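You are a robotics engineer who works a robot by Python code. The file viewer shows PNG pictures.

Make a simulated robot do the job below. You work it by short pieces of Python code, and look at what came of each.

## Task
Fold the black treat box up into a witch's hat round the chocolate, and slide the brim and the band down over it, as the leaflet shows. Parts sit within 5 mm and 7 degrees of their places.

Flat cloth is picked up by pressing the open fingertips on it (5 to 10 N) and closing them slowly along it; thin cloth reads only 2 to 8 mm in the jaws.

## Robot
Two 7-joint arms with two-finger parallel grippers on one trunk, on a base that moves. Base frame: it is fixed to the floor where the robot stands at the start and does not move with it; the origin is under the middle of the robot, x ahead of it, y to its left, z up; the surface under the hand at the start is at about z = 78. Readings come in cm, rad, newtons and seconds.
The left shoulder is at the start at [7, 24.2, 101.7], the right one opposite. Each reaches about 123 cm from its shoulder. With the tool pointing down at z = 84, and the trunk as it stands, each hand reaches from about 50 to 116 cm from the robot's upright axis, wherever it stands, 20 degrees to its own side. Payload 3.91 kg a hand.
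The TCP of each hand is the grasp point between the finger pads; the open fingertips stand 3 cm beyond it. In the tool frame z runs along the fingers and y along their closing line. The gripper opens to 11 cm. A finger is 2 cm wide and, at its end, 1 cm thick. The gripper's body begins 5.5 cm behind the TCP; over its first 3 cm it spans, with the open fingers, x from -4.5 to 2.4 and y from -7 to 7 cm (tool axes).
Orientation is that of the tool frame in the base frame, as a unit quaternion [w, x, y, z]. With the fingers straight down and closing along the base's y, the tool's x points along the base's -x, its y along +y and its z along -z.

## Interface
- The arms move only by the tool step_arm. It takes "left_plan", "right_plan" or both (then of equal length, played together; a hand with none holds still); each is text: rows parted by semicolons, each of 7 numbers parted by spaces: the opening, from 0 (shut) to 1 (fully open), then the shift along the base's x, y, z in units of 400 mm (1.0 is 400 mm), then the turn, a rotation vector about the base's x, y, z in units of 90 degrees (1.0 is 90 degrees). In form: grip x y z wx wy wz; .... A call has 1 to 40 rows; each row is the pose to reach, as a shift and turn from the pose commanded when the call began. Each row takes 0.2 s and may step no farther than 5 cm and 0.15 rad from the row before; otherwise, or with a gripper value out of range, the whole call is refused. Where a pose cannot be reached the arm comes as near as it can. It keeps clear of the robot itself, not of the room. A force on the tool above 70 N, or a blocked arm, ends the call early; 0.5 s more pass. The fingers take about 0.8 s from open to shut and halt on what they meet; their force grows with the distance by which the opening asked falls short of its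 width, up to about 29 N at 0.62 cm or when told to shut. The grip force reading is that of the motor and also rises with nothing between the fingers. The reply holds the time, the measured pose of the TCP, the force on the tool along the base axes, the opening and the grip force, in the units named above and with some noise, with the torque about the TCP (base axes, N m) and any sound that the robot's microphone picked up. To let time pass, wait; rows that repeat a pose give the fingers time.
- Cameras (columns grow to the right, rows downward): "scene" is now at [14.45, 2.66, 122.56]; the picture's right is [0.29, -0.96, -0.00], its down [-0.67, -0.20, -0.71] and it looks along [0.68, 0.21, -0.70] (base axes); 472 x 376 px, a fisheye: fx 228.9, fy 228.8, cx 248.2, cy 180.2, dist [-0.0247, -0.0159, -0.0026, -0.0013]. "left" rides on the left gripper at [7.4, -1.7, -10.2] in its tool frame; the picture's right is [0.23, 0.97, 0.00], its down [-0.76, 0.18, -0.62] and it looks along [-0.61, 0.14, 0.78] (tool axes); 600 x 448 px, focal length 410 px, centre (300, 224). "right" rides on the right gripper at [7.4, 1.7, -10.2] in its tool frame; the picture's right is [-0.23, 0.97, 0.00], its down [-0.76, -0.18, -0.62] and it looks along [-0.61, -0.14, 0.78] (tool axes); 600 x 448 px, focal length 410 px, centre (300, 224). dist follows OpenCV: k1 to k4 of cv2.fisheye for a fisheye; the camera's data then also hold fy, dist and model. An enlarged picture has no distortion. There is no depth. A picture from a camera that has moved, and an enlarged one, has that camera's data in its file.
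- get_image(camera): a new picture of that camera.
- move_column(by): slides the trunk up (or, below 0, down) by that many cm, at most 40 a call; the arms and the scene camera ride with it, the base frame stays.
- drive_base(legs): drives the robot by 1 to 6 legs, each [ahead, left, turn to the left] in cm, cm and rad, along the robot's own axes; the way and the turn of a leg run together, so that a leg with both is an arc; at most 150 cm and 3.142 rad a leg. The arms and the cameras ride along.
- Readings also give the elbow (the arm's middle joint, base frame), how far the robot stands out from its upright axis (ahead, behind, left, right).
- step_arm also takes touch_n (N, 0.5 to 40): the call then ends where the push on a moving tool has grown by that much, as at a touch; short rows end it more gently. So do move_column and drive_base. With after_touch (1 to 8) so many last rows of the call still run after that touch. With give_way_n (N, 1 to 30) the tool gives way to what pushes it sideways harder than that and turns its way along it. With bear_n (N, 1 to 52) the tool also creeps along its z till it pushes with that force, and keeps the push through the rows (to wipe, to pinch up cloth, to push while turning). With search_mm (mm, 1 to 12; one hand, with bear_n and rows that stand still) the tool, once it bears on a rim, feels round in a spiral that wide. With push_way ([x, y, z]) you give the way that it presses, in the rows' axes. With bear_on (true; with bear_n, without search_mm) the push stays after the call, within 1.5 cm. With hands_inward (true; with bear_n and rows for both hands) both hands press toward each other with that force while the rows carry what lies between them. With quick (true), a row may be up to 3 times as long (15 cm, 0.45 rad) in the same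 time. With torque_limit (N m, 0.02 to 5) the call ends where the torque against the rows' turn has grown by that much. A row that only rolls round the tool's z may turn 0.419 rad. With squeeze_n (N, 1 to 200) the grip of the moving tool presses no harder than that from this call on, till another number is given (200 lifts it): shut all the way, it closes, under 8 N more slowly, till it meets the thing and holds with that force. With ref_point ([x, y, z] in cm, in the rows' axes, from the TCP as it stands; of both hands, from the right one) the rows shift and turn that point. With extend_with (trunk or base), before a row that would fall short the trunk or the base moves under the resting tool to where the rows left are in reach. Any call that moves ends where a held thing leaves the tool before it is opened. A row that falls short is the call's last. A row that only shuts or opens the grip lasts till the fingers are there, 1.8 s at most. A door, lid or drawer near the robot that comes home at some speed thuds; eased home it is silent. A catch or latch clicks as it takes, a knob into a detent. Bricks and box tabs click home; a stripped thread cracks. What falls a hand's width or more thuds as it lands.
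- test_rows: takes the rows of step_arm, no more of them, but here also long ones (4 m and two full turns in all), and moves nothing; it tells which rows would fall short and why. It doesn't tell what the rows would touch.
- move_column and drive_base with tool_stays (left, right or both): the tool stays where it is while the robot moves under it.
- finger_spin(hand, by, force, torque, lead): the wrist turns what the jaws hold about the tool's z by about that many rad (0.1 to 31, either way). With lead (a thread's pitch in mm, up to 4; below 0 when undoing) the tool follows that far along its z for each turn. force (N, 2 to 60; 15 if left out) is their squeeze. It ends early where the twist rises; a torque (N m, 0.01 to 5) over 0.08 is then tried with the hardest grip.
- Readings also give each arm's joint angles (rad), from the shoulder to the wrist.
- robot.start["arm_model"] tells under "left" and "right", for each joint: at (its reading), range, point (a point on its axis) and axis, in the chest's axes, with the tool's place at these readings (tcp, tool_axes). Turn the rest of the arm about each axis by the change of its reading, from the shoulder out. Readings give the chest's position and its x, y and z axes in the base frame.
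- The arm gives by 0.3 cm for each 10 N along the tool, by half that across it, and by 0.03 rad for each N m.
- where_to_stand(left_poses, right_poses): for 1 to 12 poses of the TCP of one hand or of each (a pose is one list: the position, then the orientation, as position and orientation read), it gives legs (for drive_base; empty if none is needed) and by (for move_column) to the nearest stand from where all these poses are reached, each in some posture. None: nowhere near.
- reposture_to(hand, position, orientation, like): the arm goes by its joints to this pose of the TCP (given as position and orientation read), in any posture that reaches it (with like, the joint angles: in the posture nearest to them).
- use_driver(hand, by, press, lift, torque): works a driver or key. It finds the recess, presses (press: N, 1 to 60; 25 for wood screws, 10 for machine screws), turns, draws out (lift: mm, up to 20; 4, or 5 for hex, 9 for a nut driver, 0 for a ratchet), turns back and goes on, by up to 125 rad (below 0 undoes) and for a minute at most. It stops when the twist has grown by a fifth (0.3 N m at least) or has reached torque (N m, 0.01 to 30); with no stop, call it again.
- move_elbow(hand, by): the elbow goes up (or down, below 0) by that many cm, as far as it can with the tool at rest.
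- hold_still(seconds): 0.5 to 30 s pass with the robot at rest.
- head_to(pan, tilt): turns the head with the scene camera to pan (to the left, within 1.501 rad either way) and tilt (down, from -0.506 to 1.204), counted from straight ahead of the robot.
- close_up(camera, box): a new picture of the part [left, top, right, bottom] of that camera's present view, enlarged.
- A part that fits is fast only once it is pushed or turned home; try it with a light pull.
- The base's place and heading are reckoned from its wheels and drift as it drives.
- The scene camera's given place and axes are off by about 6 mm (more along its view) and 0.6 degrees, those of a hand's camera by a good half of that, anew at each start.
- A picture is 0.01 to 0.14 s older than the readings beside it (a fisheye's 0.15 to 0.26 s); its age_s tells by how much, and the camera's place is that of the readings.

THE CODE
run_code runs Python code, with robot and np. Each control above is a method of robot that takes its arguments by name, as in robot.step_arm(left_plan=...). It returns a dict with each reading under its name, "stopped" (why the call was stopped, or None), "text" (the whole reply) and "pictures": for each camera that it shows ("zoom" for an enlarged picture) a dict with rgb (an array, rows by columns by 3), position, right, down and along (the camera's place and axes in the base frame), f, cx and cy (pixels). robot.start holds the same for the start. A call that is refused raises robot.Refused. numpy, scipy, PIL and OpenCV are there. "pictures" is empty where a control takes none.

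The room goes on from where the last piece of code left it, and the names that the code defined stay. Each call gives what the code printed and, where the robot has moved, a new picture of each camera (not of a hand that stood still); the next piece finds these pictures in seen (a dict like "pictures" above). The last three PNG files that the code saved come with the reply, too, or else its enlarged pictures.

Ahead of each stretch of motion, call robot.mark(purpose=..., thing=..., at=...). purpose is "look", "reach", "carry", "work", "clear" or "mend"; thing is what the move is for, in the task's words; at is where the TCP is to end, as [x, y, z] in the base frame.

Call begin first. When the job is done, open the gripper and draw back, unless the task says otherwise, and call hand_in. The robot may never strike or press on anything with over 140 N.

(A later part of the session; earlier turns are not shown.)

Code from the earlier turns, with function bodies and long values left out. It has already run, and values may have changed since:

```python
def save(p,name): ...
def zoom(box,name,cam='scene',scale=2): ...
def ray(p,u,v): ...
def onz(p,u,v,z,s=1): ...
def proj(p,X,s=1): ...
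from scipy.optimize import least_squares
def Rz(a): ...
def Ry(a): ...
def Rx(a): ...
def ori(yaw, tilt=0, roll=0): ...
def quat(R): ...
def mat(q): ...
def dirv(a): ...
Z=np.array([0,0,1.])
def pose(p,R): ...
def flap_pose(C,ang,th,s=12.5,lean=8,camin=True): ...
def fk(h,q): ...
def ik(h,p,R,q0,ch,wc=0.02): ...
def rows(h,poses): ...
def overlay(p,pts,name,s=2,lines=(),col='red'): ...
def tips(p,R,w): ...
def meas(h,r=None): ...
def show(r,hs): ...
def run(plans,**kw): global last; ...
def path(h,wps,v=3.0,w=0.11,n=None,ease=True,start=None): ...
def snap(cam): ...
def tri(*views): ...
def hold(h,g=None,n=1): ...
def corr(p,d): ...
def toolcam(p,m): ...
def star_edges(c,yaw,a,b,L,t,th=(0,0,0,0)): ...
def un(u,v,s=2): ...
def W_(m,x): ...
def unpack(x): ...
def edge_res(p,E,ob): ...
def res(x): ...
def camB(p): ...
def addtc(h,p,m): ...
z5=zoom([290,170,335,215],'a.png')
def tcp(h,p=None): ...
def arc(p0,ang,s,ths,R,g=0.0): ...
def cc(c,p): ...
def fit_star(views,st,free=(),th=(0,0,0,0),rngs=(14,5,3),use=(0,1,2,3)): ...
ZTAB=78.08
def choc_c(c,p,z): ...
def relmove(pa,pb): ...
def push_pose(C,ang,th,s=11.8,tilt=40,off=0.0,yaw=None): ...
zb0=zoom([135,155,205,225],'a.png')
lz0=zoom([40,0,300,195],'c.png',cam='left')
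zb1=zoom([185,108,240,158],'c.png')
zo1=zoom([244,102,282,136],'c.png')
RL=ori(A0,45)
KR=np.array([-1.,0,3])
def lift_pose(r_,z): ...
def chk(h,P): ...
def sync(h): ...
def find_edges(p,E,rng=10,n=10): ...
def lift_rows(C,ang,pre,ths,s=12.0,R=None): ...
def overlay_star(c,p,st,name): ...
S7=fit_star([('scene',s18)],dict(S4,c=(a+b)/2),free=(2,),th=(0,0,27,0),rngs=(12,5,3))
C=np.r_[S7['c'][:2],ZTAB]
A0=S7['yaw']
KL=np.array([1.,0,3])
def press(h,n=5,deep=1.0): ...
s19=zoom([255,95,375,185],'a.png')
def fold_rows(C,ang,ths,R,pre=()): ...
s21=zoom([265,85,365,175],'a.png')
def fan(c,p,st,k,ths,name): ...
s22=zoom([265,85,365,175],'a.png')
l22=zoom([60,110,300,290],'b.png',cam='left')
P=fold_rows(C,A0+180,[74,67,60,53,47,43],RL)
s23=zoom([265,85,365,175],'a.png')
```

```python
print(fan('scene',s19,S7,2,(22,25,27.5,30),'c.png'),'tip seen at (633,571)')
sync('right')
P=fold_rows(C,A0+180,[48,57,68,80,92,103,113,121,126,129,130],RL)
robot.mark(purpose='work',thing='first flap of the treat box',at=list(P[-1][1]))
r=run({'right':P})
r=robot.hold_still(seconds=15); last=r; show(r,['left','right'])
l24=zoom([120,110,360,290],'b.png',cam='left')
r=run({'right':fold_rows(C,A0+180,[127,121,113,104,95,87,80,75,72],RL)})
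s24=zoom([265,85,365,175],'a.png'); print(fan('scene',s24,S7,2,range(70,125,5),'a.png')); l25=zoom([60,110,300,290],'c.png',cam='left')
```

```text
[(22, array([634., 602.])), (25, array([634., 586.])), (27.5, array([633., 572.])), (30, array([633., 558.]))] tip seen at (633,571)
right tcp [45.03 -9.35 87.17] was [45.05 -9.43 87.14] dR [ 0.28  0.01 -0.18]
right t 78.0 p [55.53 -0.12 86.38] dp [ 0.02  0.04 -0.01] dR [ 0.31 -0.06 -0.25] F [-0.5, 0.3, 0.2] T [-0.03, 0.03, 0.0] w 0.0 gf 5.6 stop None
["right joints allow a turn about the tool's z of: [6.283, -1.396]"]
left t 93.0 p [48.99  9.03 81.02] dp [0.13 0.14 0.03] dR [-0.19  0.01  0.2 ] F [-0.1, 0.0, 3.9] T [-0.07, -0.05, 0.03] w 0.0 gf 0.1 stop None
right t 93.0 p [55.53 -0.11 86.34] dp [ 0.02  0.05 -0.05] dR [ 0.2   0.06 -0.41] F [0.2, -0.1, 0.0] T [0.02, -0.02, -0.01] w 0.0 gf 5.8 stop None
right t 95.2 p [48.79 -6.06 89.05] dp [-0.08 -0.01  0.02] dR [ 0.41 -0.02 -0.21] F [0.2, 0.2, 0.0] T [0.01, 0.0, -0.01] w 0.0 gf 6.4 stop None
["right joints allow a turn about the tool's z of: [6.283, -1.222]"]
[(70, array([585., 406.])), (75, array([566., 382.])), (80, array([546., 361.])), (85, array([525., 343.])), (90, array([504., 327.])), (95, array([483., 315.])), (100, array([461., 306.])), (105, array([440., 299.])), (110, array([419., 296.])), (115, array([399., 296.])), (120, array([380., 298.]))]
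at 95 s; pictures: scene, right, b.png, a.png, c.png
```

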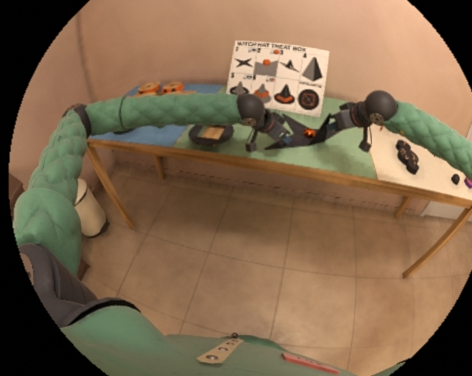

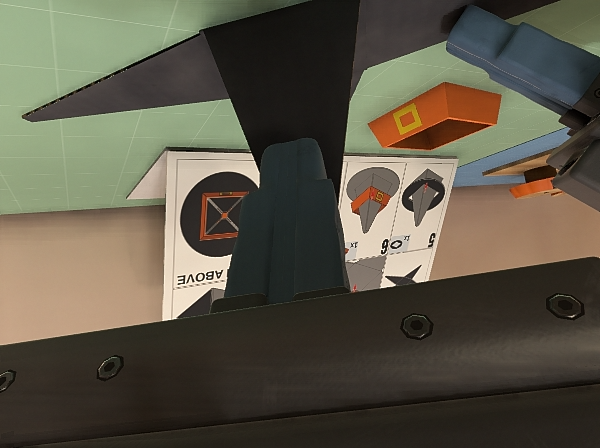

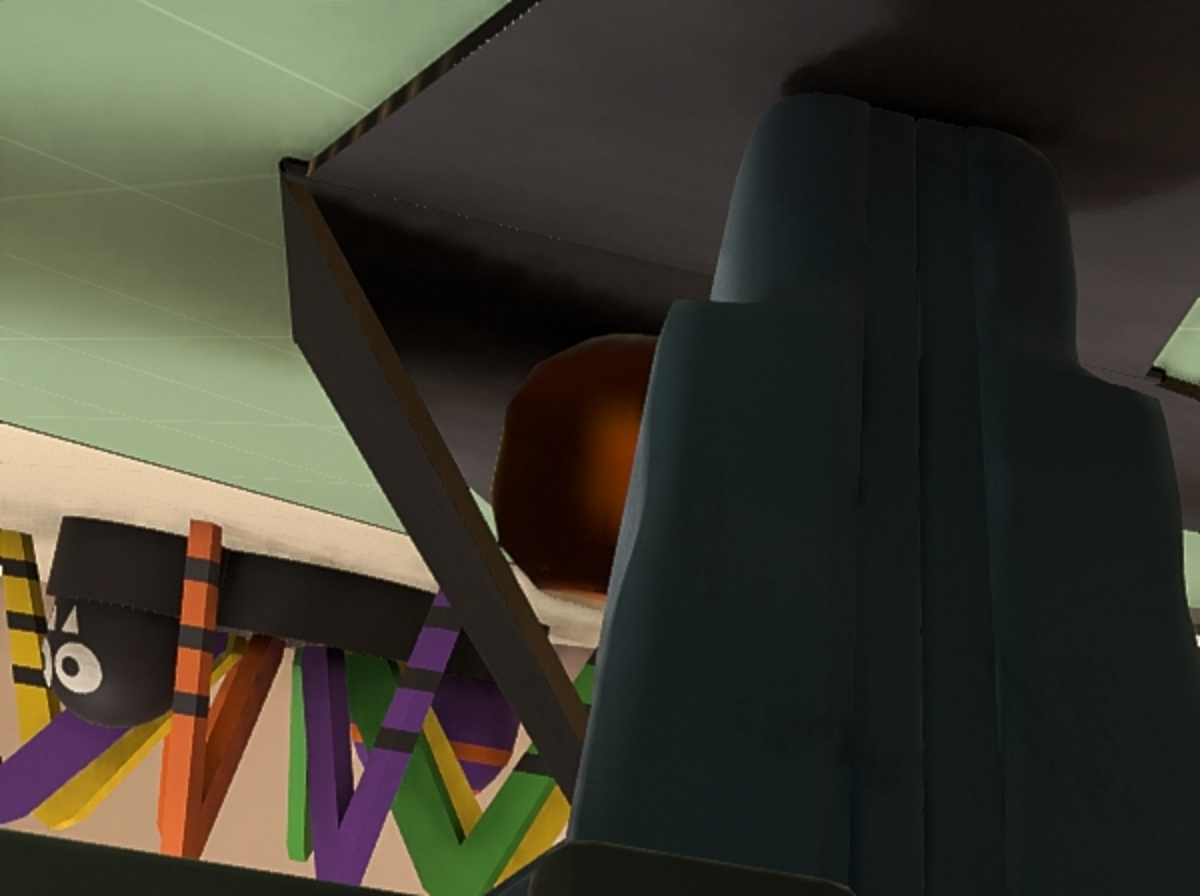

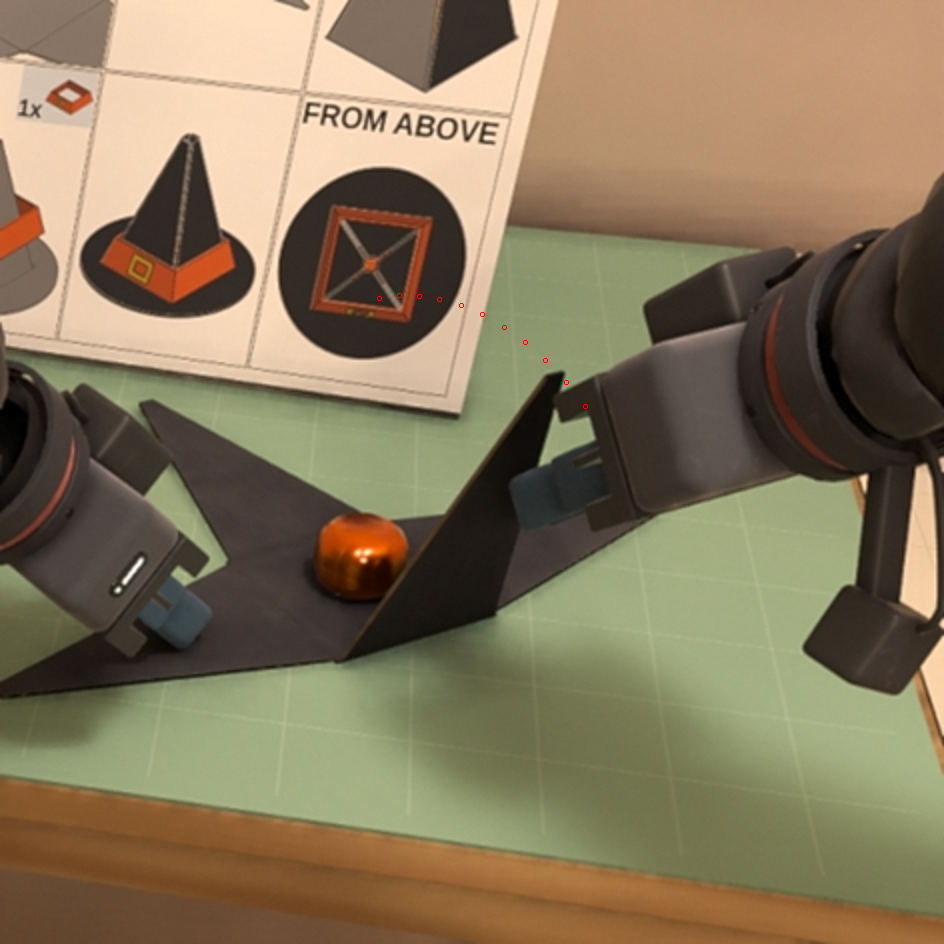

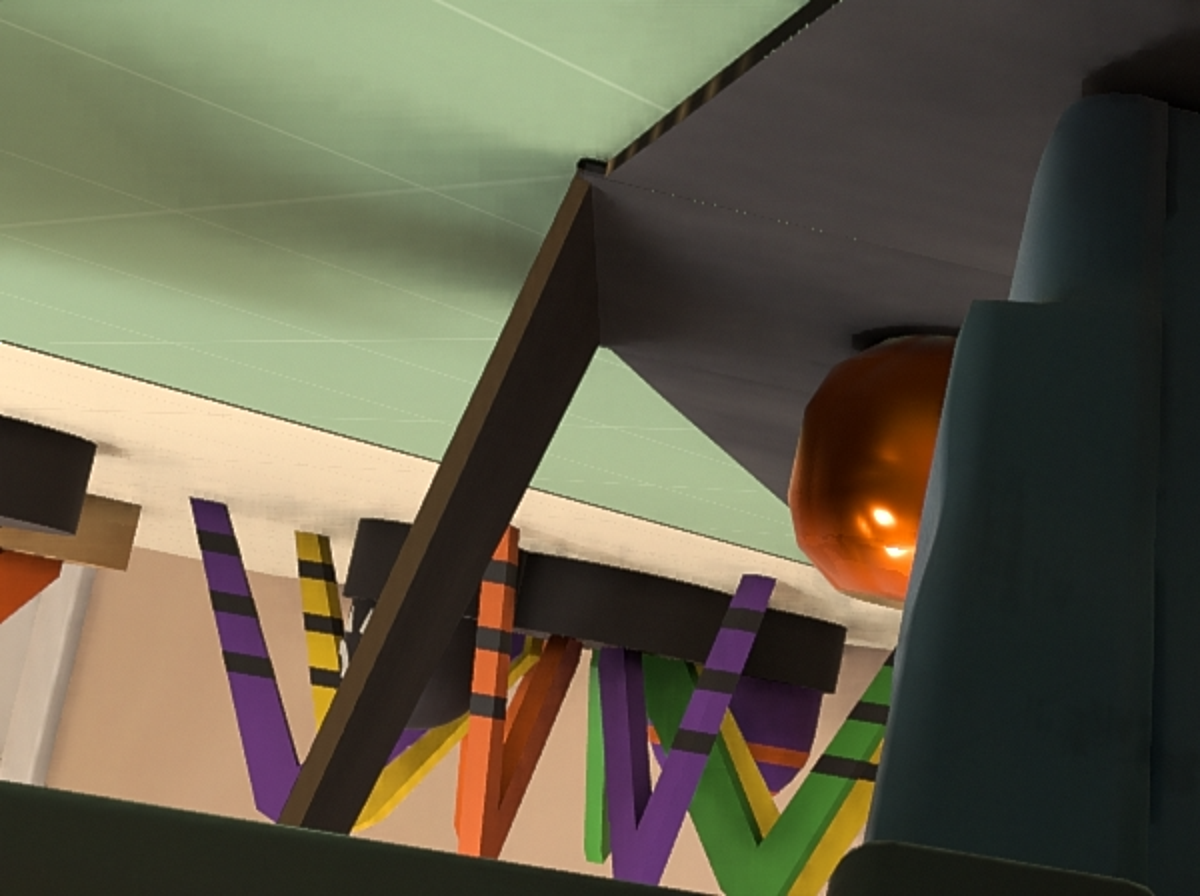

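```python
def ang_from_left(p,pts,C,ang,side=-1,s=2):
    # angle of the flap whose near edge (outer corner) passes through the given pixels
    q=cc('left',p); out=[]
    for uv in pts:
        o,d=ray(q,*un(*uv,s)); u=dirv(ang); v=dirv(ang+90)*side
        f=lambda x:(lambda X:np.cross(X-o,d))(C+u*(4.2+x[1]*np.cos(x[0]))+Z*x[1]*np.sin(x[0])+v*(4.07-0.259*x[1]))
        out.append(np.degrees(least_squares(f,[1.4,7]).x[0]))
    return np.array(out)
def edge_x(p,row):
    im=np.asarray(p['rgb']).astype(float)[row-1:row+2].mean(0)[:,2]; j=np.argmax(im<100); return j-1+(im[j-1]-100)/(im[j-1]-im[j])
print('before',edge_x(l22,385),edge_x(l25,385))
for dt in (1,3):
    r=robot.hold_still(seconds=dt); p=zoom([60,110,300,290],'c.png',cam='left'); print(r['t'],edge_x(p,385))
s25=zoom([305,105,355,155],'a.png'); print(fan('scene',s25,S7,2,range(70,85,5),'a.png'))
```

```text
before 23.870967741935484 123.89204545454545
96.2 23.11111111111111
99.2 123.9390243902439
[(70, array([519., 286.])), (75, array([482., 240.])), (80, array([443., 198.]))]
at 99 s; pictures: scene, c.png, a.png
```

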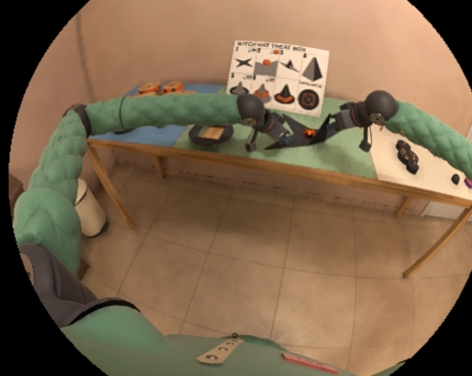

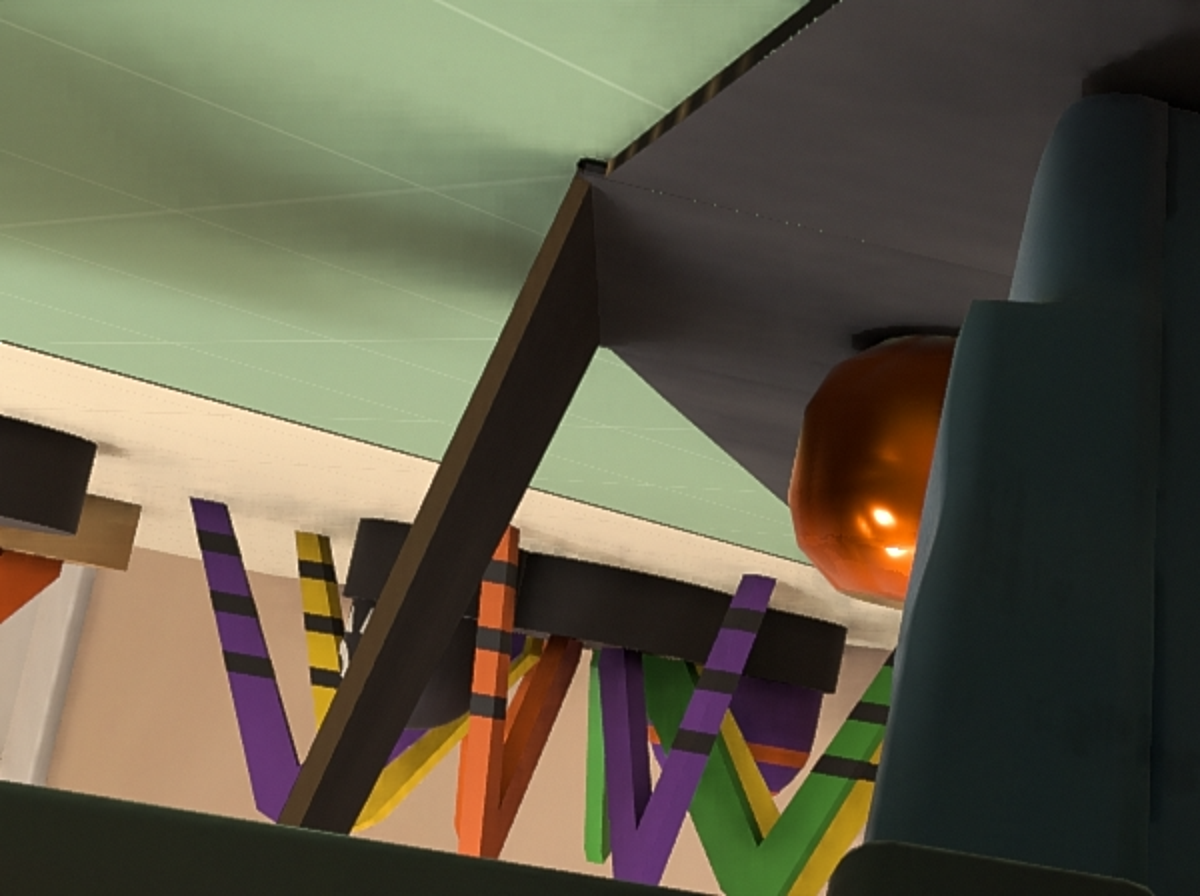

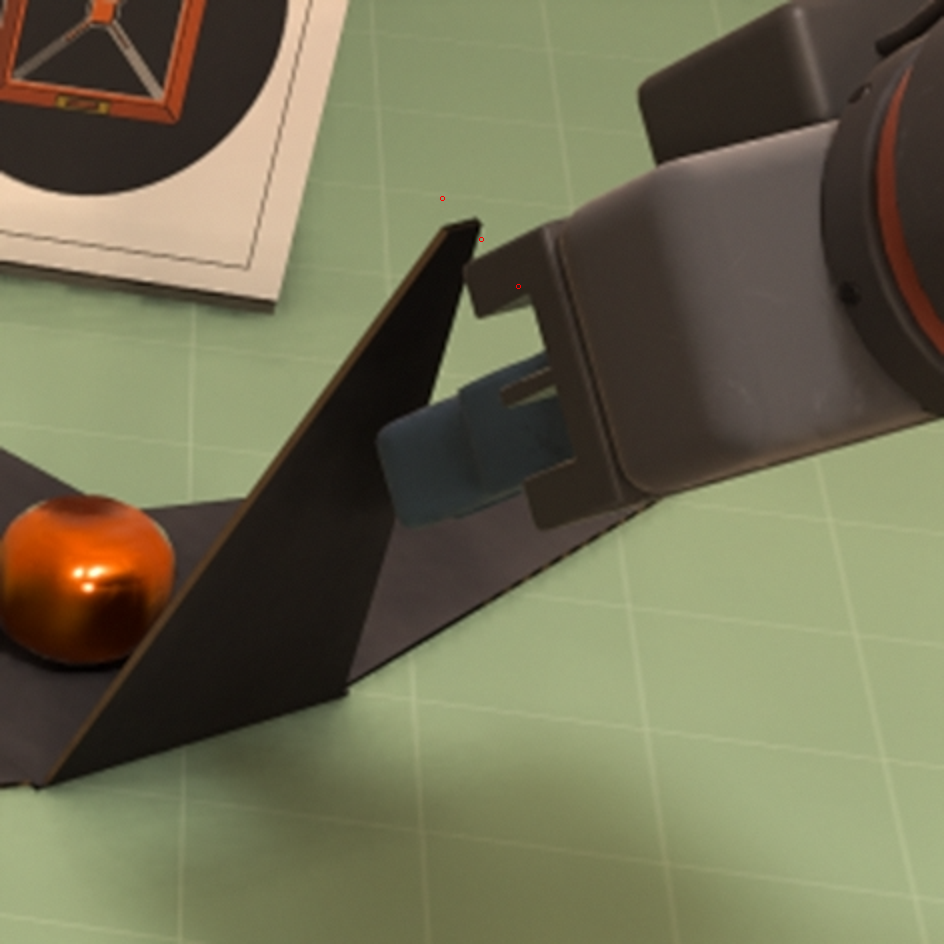

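```python
P=fold_rows(C,A0+180,[77,87,99,111,121,128,132,133],RL)
r=run({'right':P}); l26=zoom([120,110,360,290],'b.png',cam='left')
r=run({'right':fold_rows(C,A0+180,[130,123,114,104,94,85,78,75],RL)})
s26=zoom([305,105,355,155],'a.png'); print(fan('scene',s26,S7,2,range(70,105,5),'a.png'))
```

```text
right t 101.1 p [55.75 -0.13 86.21] dp [-0.03 -0.2   0.13] dR [ 0.31 -0.06 -0.25] F [0.1, 0.1, 1.0] T [0.02, 0.01, 0.02] w 0.0 gf 6.3 stop None
["right joints allow a turn about the tool's z of: [6.283, -1.396]"]
right t 103.2 p [49.25 -5.72 89.13] dp [-0.02 -0.03  0.08] dR [ 0.37  0.08 -0.2 ] F [-0.5, 0.4, -0.5] T [0.02, 0.03, 0.04] w 0.0 gf 6.0 stop None
["right joints allow a turn about the tool's z of: [6.283, -1.222]"]
[(70, array([517., 294.])), (75, array([480., 248.])), (80, array([441., 206.])), (85, array([401., 171.])), (90, array([360., 141.])), (95, array([318., 117.])), (100, array([276.,  98.]))]
at 103 s; pictures: scene, right, b.png, a.png
```

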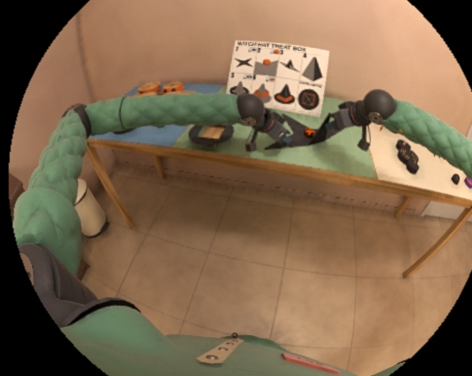

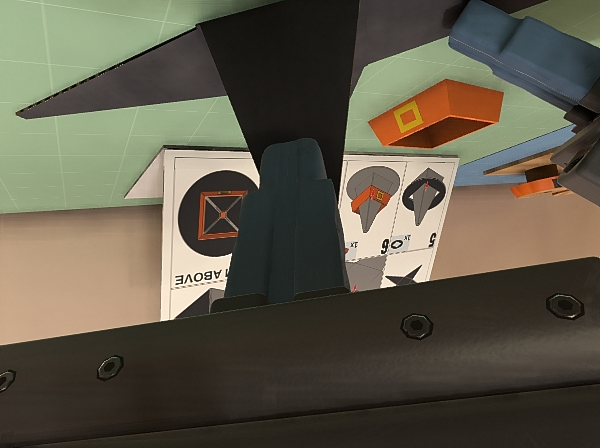

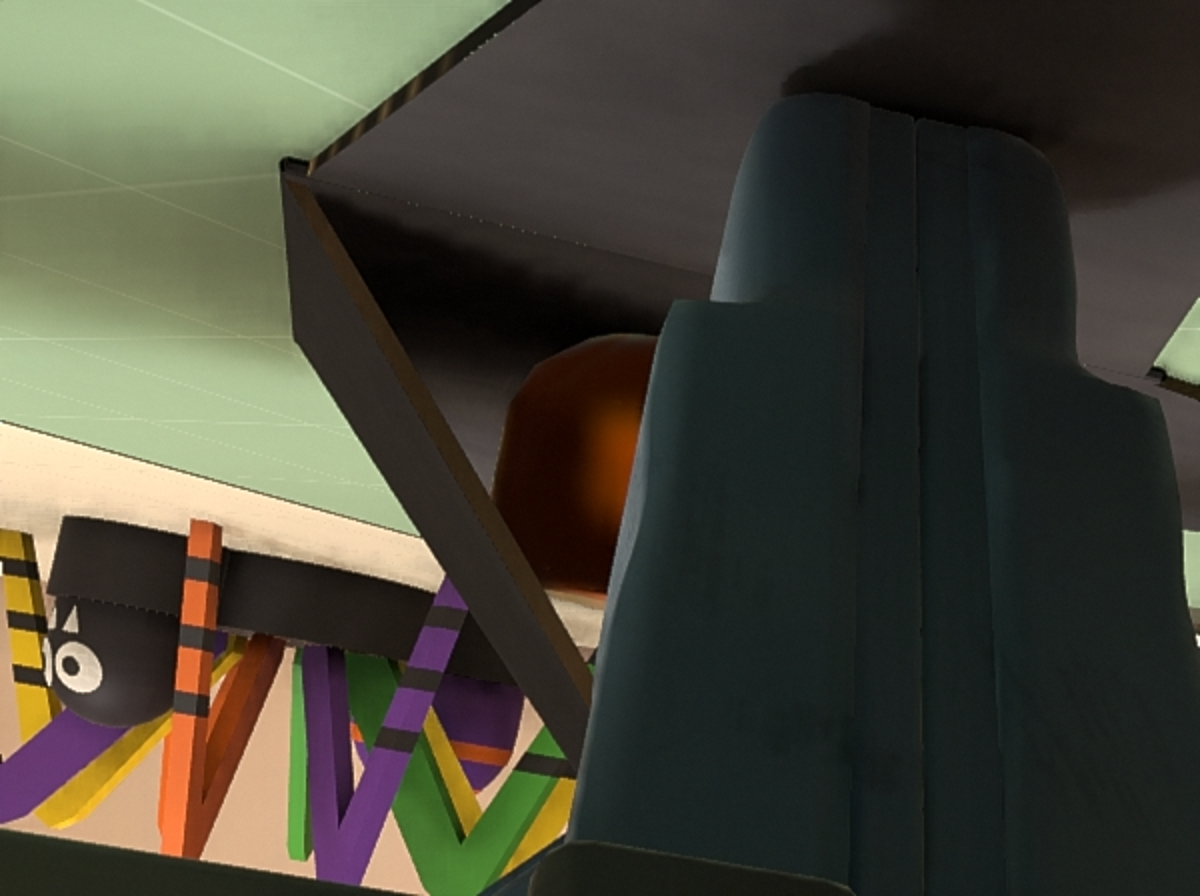

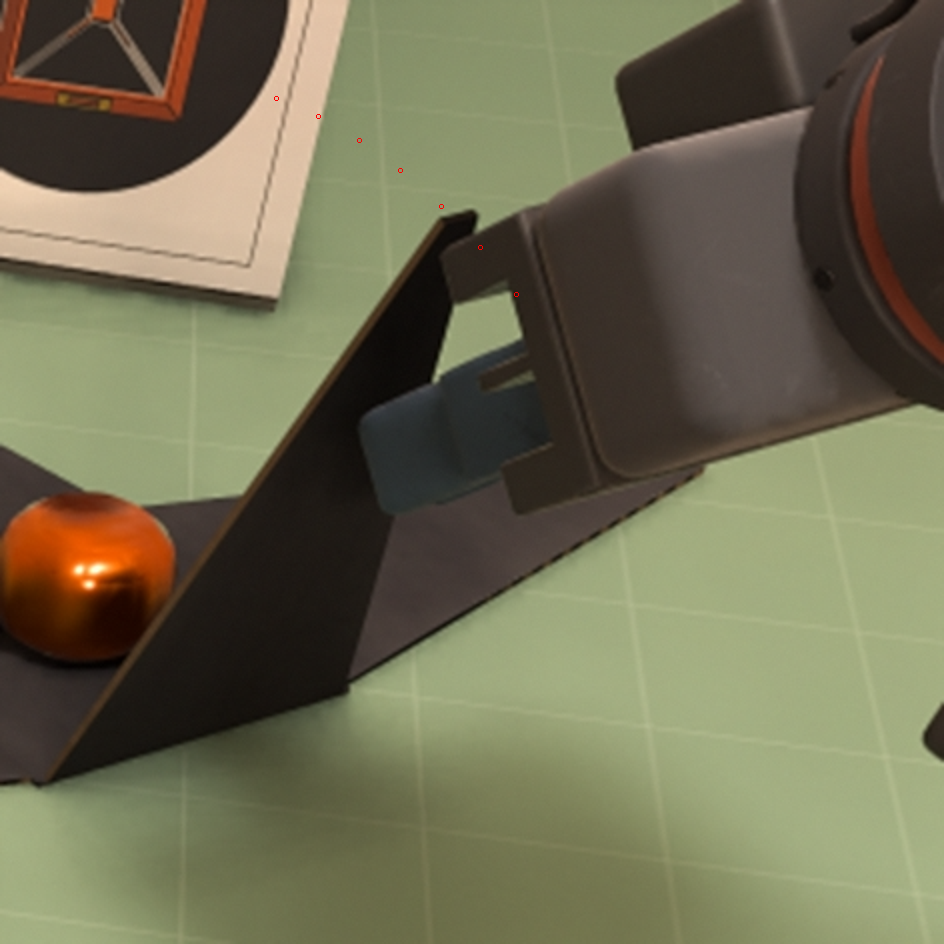

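```python
import time; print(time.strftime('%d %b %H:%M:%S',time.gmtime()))
r=run({'right':fold_rows(C,A0+180,[79,88,99,111,121,128,132,133.5],RL)})
for i in range(2): r=robot.hold_still(seconds=30); last=r; show(r,['left','right'])
l27=zoom([120,110,360,290],'b.png',cam='left')
r=run({'right':fold_rows(C,A0+180,[130,123,114,104,94,85,78,75],RL)})
s27=zoom([305,105,355,155],'a.png'); print(fan('scene',s27,S7,2,range(70,105,5),'a.png'))
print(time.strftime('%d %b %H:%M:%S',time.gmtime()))
```

```text
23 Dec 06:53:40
right t 105.2 p [55.73 -0.01 85.98] dp [-0.09 -0.12 -0.04] dR [ 0.34  0.   -0.39] F [-0.2, -0.5, 0.2] T [-0.02, 0.01, 0.02] w 0.0 gf 6.1 stop None
["right joints allow a turn about the tool's z of: [6.283, -1.396]"]
left t 135.2 p [48.97  9.05 81.02] dp [0.11 0.16 0.03] dR [-0.3  -0.1   0.04] F [0.6, -0.9, 4.0] T [-0.05, -0.07, -0.02] w 0.0 gf 0.0 stop None
right t 135.2 p [55.72  0.   86.  ] dp [-0.1  -0.11 -0.02] dR [ 0.34  0.   -0.39] F [-0.3, 0.0, -0.1] T [0.0, 0.01, -0.02] w 0.0 gf 6.0 stop None
left t 165.2 p [48.97  9.06 81.02] dp [0.11 0.17 0.03] dR [-0.3  -0.1   0.04] F [0.5, 0.1, 4.1] T [-0.06, -0.07, -0.01] w 0.0 gf 0.0 stop None
right t 165.2 p [55.72  0.01 86.  ] dp [-0.1  -0.1  -0.02] dR [ 0.34  0.   -0.39] F [-1.0, 0.3, -0.3] T [0.01, 0.0, 0.01] w 0.0 gf 6.3 stop None
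right t 167.2 p [49.02 -5.88 89.03] dp [-0.25 -0.19 -0.02] dR [ 0.34  0.   -0.39] F [0.0, -0.9, 0.6] T [0.02, -0.03, -0.03] w 0.0 gf 5.8 stop None
["right joints allow a turn about the tool's z of: [6.283, -1.222]"]
[(70, array([517., 293.])), (75, array([480., 246.])), (80, array([441., 205.])), (85, array([401., 169.])), (90, array([360., 139.])), (95, array([318., 115.])), (100, array([277.,  97.]))]
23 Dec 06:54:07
at 167 s; pictures: scene, b.png, a.png
```

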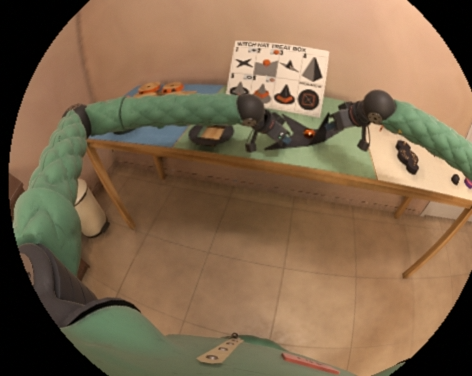

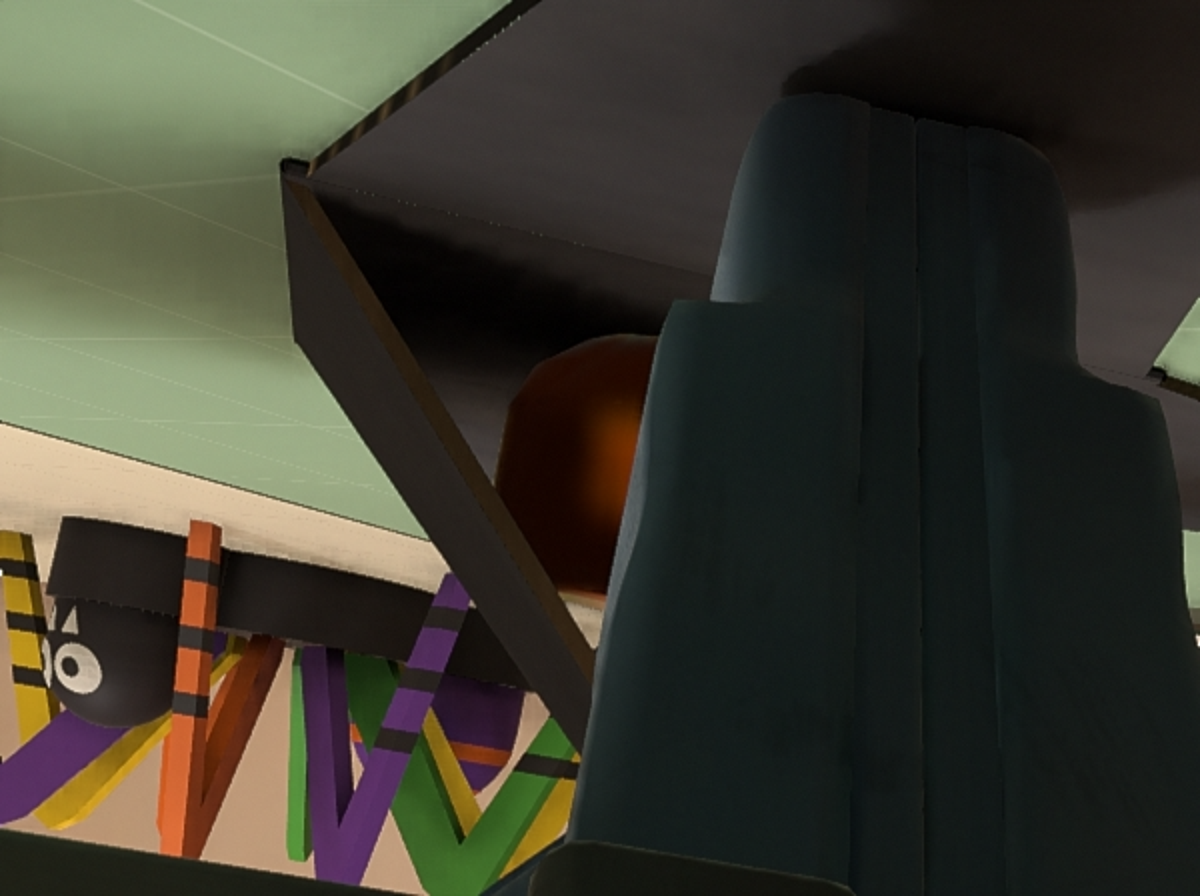

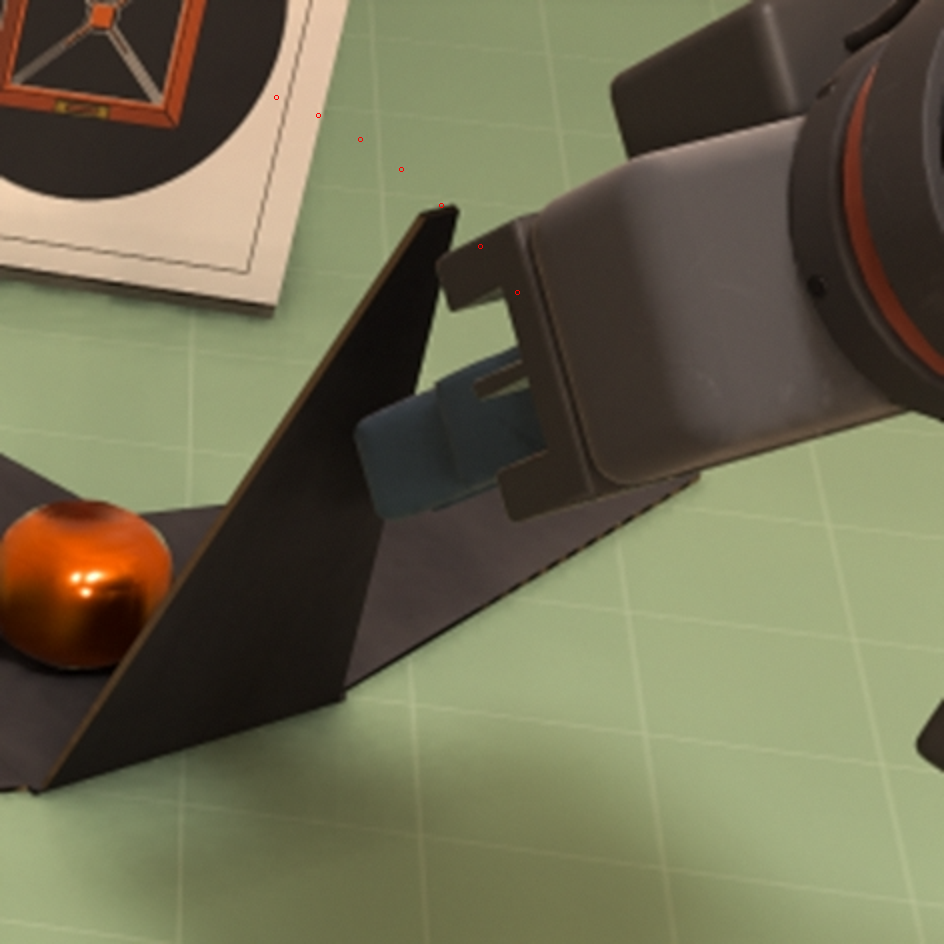

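```python
overlay(lz0,[],'a.png'); overlay(zb1,[],'b.png'); overlay(zb0,[],'c.png')
```

```text
at 167 s; pictures: a.png, b.png, c.png
```

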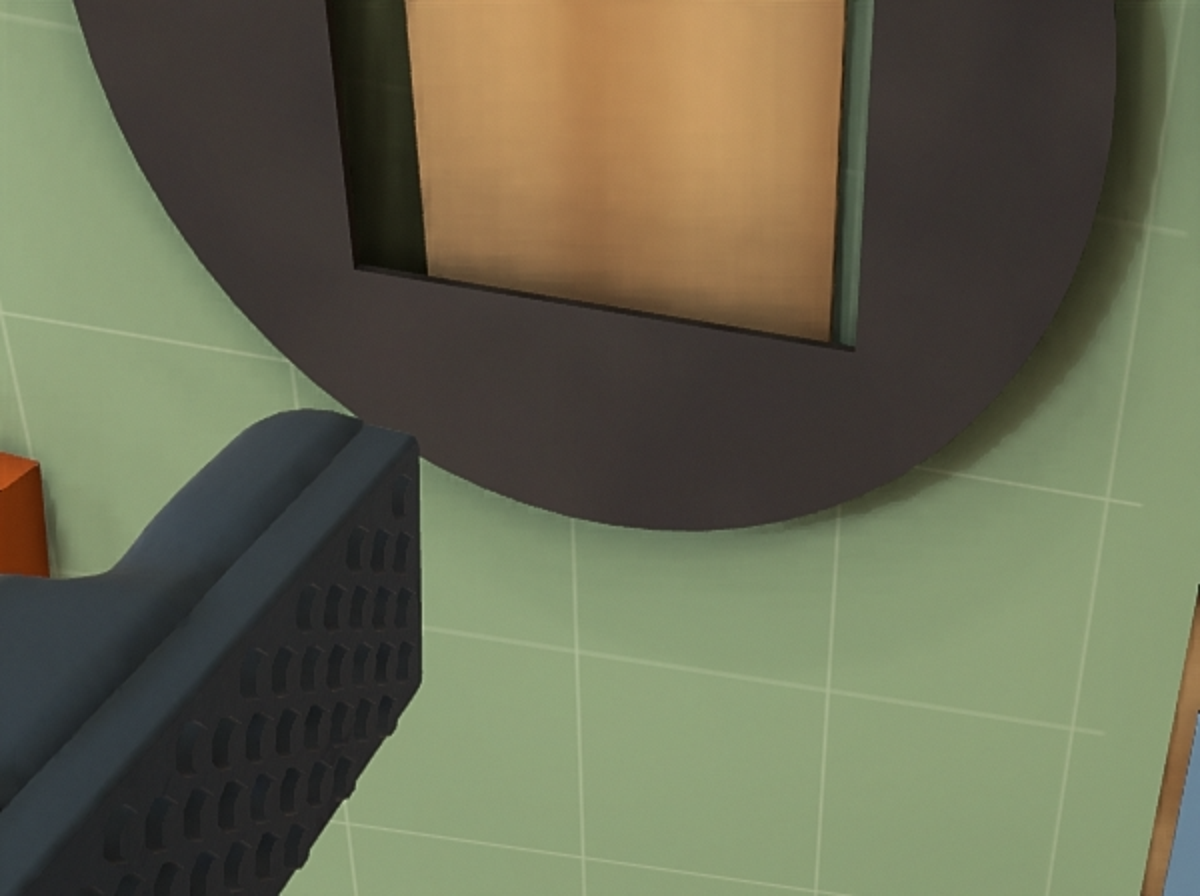

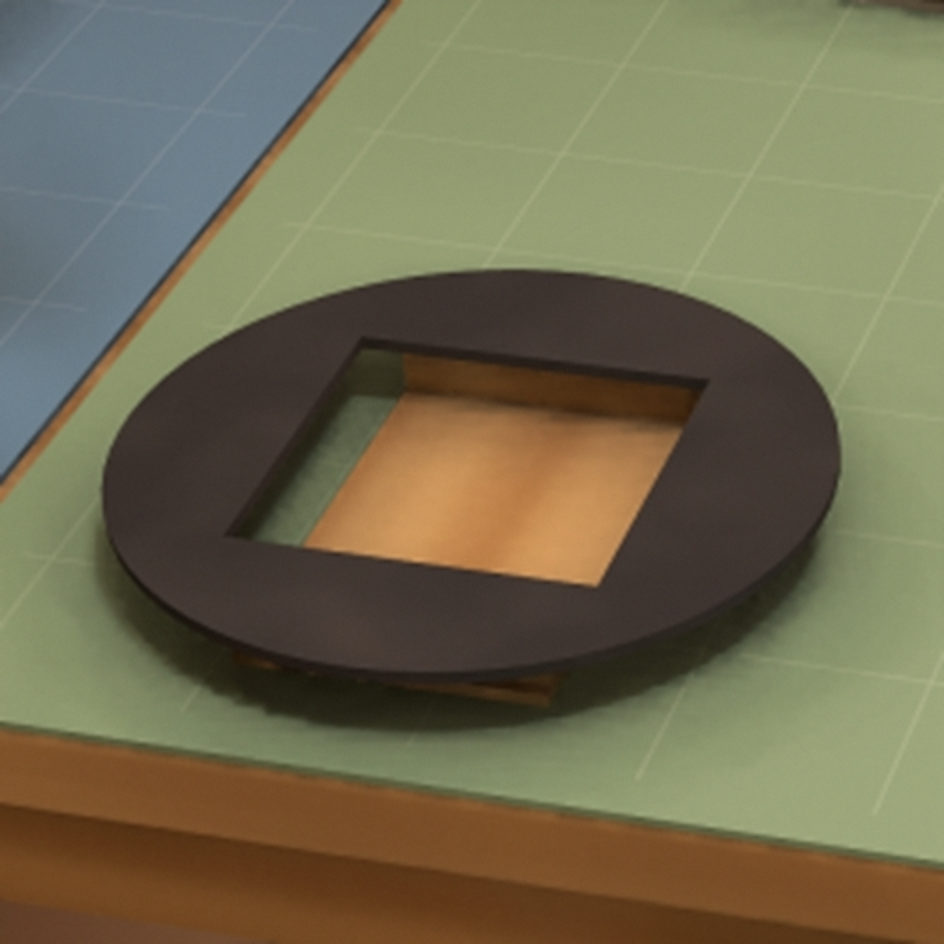

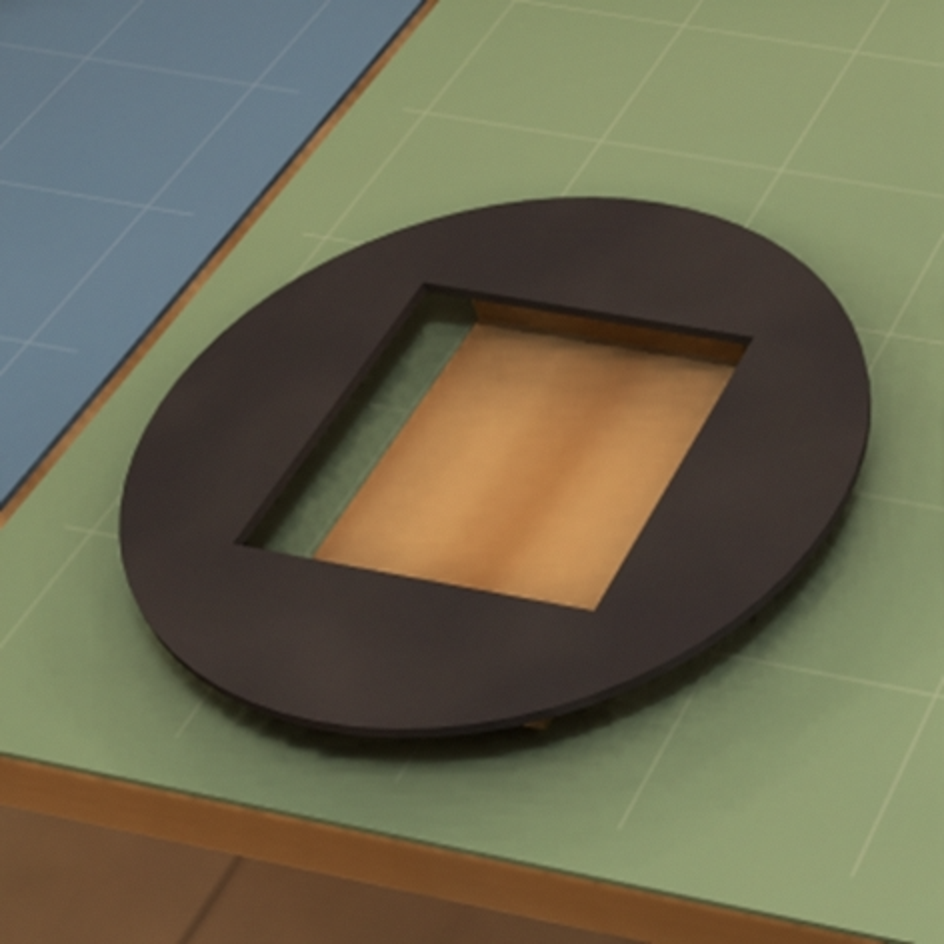

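```python
pL=cc('left',lz0); p1=cc('scene',zb1); p0_=cc('scene',zb0)
print('L',[onz(pL,*q,78,2)[:2] for q in [(577,651),(828,689),(1074,728),(583,856),(1107,500)]])
print('1',[onz(p1,*q,78,2)[:2] for q in [(748,176),(561,154),(378,132),(617,69),(440,47),(304,226),(679,649),(934,681)]])
print('0',[onz(p0_,*q,78,2)[:2] for q in [(782,170),(600,142),(424,112),(676,647),(935,693)]])
for z in (79.5,80,80.5):
    print(z)
    for p,Q in ((pL,[(354,269),(855,351)]),(p1,[(709,380),(360,336),(226,535),(597,586)]),(p0_,[(753,337),(424,283),(235,544),(595,610)])):
        X=np.array([onz(p,*q,z,2)[:2] for q in Q]); print(X.ravel(),np.linalg.norm(X-np.roll(X,1,0),axis=1))
p=cc('scene',z5); X=np.array([onz(p,*q,78.1,2)[:2] for q in [(38,482),(335,860),(779,668),(447,327)]]); print('base corners',X.ravel(),np.linalg.norm(X-np.roll(X,1,0),axis=1))
p=cc('scene',zo1); print('band',[onz(p,*q,78,2) for q in [(240,581),(595,651),(690,470)]])
for z in (80.4,80.6,80.8): print(z,[onz(p,*q,z,2)[:2] for q in [(279,472),(584,529),(664,381),(375,332)]],[onz(p,*q,z,2)[:2] for q in [(293,470),(576,522),(651,385),(383,338)]])
```

```text
L [array([58.55, 33.54]), array([58.23, 38.5 ]), array([57.94, 43.5 ]), array([63.47, 33.82]), array([53.01, 43.17])]
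1 [array([63.72, 34.13]), array([63.36, 39.13]), array([63.04, 44.13]), array([68.14, 39.51]), array([67.89, 44.53]), array([58.02, 43.84]), array([43.93, 28.33]), array([44.45, 22.75])]
0 [array([58.85, 33.42]), array([58.47, 38.44]), array([58.2 , 43.48]), array([44.09, 28.42]), array([44.58, 22.59])]
79.5
[51.38 30.02 50.78 38.35] [8.35 8.35]
[51.96 30.6  51.35 39.   43.01 38.28 43.6  29.94] [8.39 8.42 8.37 8.36]
[51.84 30.3  51.2  38.61 42.87 37.98 43.5  29.66] [8.36 8.33 8.35 8.35]
80
[51.19 30.2  50.6  38.4 ] [8.23 8.23]
[51.19 30.28 50.59 38.58 42.35 37.87 42.93 29.62] [8.29 8.32 8.27 8.26]
[51.41 29.98 50.78 38.18 42.55 37.57 43.17 29.34] [8.26 8.23 8.26 8.25]
80.5
[50.99 30.38 50.42 38.45] [8.1 8.1]
[50.43 29.95 49.83 38.15 41.69 37.45 42.26 29.3 ] [8.19 8.22 8.17 8.17]
[50.98 29.65 50.36 37.76 42.22 37.15 42.84 29.03] [8.17 8.13 8.16 8.15]
base corners [55.72  4.18 49.41 -1.48 55.24 -7.85 61.41 -2.05] [8.44 8.47 8.64 8.47]
band [array([57.25, 23.76, 78.  ]), array([56.77, 15.04, 78.  ]), array([65.54, 14.61, 78.  ])]
80.4 [array([58.3 , 23.14]), array([57.91, 15.74]), array([65.26, 15.43]), array([65.56, 22.79])] [array([58.48, 22.85]), array([58.16, 15.99]), array([64.97, 15.69]), array([65.32, 22.52])]
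80.6 [array([57.96, 23.04]), array([57.57, 15.68]), array([64.88, 15.37]), array([65.18, 22.69])] [array([58.14, 22.76]), array([57.82, 15.92]), array([64.6 , 15.63]), array([64.95, 22.43])]
80.8 [array([57.61, 22.94]), array([57.23, 15.62]), array([64.51, 15.31]), array([64.81, 22.6 ])] [array([57.8 , 22.66]), array([57.48, 15.86]), array([64.22, 15.56]), array([64.57, 22.33])]
at 167 s; pictures: none, as the robot has not moved
```

```python
S7=fit_star([('scene',zoom([255,95,375,185],'a.png'))],S7,free=(2,),th=(0,0,80,0),rngs=(5,3))
C=np.r_[S7['c'][:2],ZTAB]; A0=S7['yaw']; uN=dirv(A0+180); sync('right')
RHD=ori(A0-90); pH=C+4.2*uN+12.5*Z
P=path('right',[(0.2,C+12.5*uN+16.5*Z,ori(A0-12,36)),(0.5,C+9*uN+19*Z,ori(A0-55,15)),(0.62,C+4.6*uN+18.3*Z,RHD)],v=2.2,w=0.12)
print(chk('right',P),len(P)); print(np.array([[(p+R@KR-C)@uN,(p+R@KR-C)[2],(p+R@KL-C)[2]] for g,p,R in P]).T)
robot.mark(purpose='reach',thing='standing flap of the treat box',at=list(pH))
r=run({'right':P}); h28=sync('right'); overlay_star('right',h28,S7,'a.png')
```

```text
fit [56.48  0.82 41.97 76.87] [84] rms 0.041
right tcp [49.07 -5.79 89.08] was [49.27 -5.69 89.05] dR [ 0.25  0.02 -0.29]
(np.float64(2.18), 0.113) 18
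[[ 7.57  8.55  9.58 10.   10.01  9.86  9.59  9.24  8.85  8.45  8.07  7.66  7.18  6.63  6.03  5.37  4.85  4.6 ]
 [10.35 11.98 13.81 14.74 15.21 15.61 15.93 16.16 16.32 16.39 16.38 16.3  16.2  16.07 15.89 15.65 15.42 15.3 ]
 [ 8.96 10.65 12.56 13.58 14.13 14.61 15.02 15.35 15.6  15.76 15.84 15.85 15.84 15.79 15.7  15.55 15.39 15.3 ]]
right t 171.2 p [53.26 -2.17 96.26] dp [ 0.2   0.09 -0.12] dR [-0.36  0.04 -0.28] F [-0.3, 0.2, -0.3] T [-0.03, 0.0, -0.03] w 6.72 gf 0.0 stop None
["right joints allow a turn about the tool's z of: [4.189, -1.745]"]
right tcp [53.2  -2.03 96.28] was [53.06 -2.26 96.38] dR [-0.26  0.05 -0.31]
at 171 s; pictures: scene, right, a.png
```

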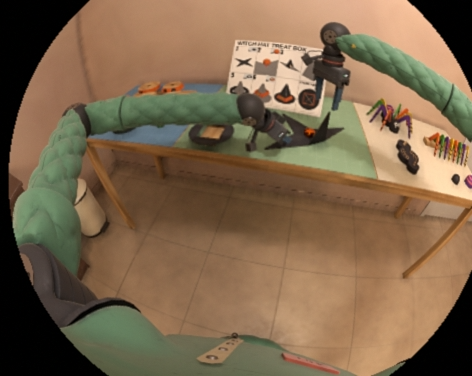

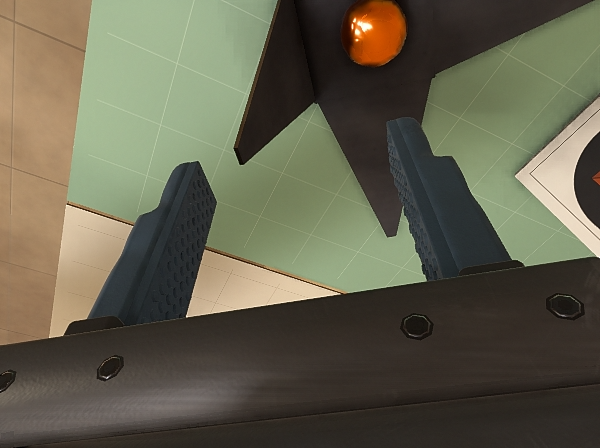

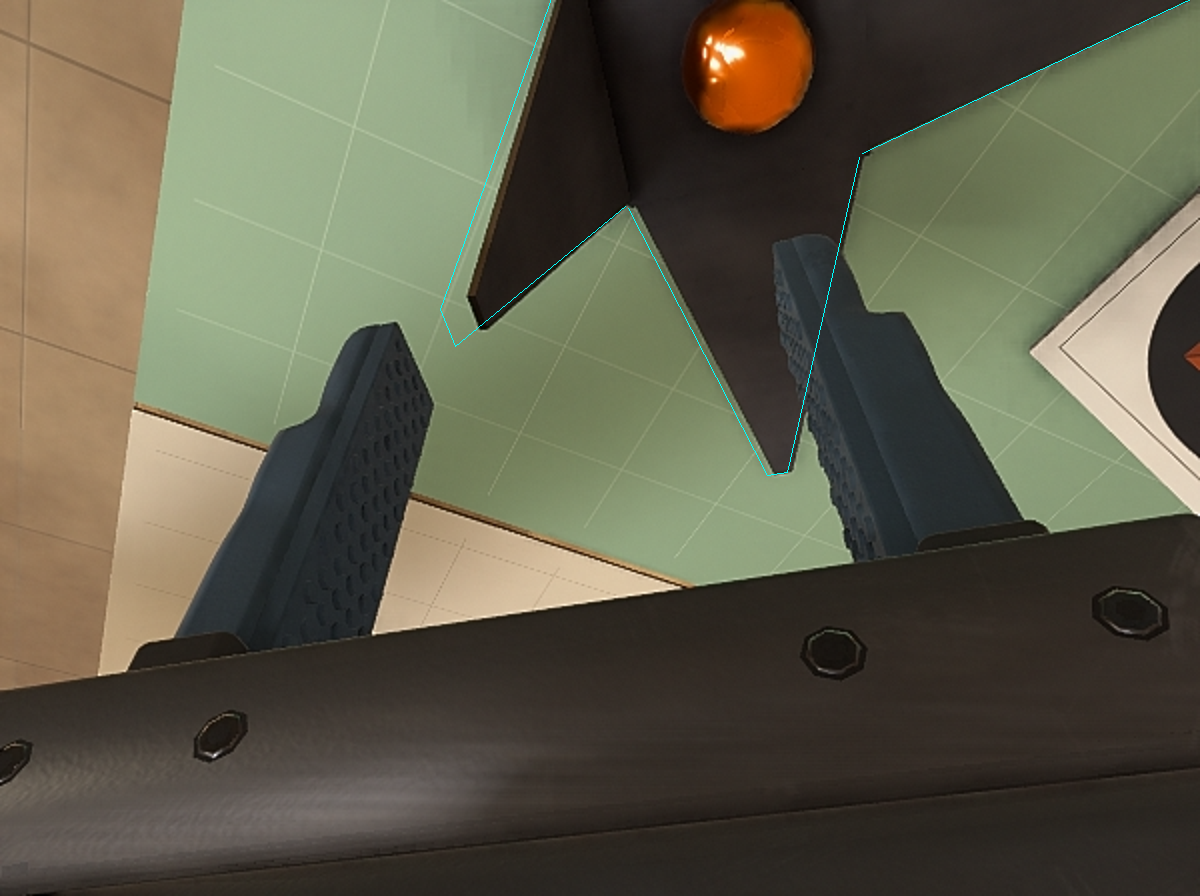

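```python
p=cc('right',h28); a,b=onz(p,632,208,78.15,2),onz(p,866,156,78.15,2); d=b-a; cen=(a+b)/2+Rz(90)@d/2
print(a,b,np.linalg.norm(d),cen,'choc',onz(p,749,64,79.65,2))
S8=fit_star([('right',h28)],S7,th=(0,0,80,0),use=(0,3),rngs=(6,3))
X,e=tri((p,*un(480,313)),(cc('scene',s27),*un(438,208))); print('tip',X,e,(X-C)@uN,(X-C)@dirv(A0+90))
C=np.r_[S8['c'][:2],ZTAB]; A0=41.7; uN=dirv(A0+180); RHD=ori(A0-90); pH=C+4.22*uN+12.5*Z
r=run({'right':path('right',[(0.62,C+4.5*uN+15.5*Z,RHD),(0.3,pH,RHD)],v=1.3)})
sync('right')
r=run({'right':[(0.15,pH,RHD),(0.07,pH,RHD),(0,pH,RHD)]},squeeze_n=10); h29=sync('right')
```

```text
[56.32 -4.93 78.15] [62.45  0.61 78.15] 8.26204480841656 [56.62  0.9  78.15] choc [56.76  1.31 79.65]
fit [56.59  1.03 42.02] [44] rms 0.03
tip [51.43 -3.59 91.8 ] [0.11, 0.11] 6.701452685360778 0.09395636680450904
right t 173.0 p [53.5  -1.88 90.61] dp [ 0.06 -0.1   0.03] dR [-0.16  0.2  -0.47] F [1.1, -0.9, 0.3] T [0.02, 0.06, -0.04] w 4.84 gf 0.2 stop None
["right joints allow a turn about the tool's z of: [4.189, -1.745]"]
right tcp [53.44 -1.83 90.61] was [53.44 -1.78 90.58] dR [-0.36  0.05 -0.4 ]
right t 176.8 p [53.46 -1.89 90.64] dp [ 0.02 -0.11  0.06] dR [-0.42  0.19 -0.37] F [-2.0, -1.0, 0.1] T [0.02, 0.16, 0.05] w 0.14 gf 9.5 stop None
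["right joints allow a turn about the tool's z of: [4.189, -1.745]"]
right tcp [53.42 -1.84 90.64] was [53.44 -1.78 90.58] dR [-0.45  0.13 -0.17]
at 177 s; pictures: scene, right
```

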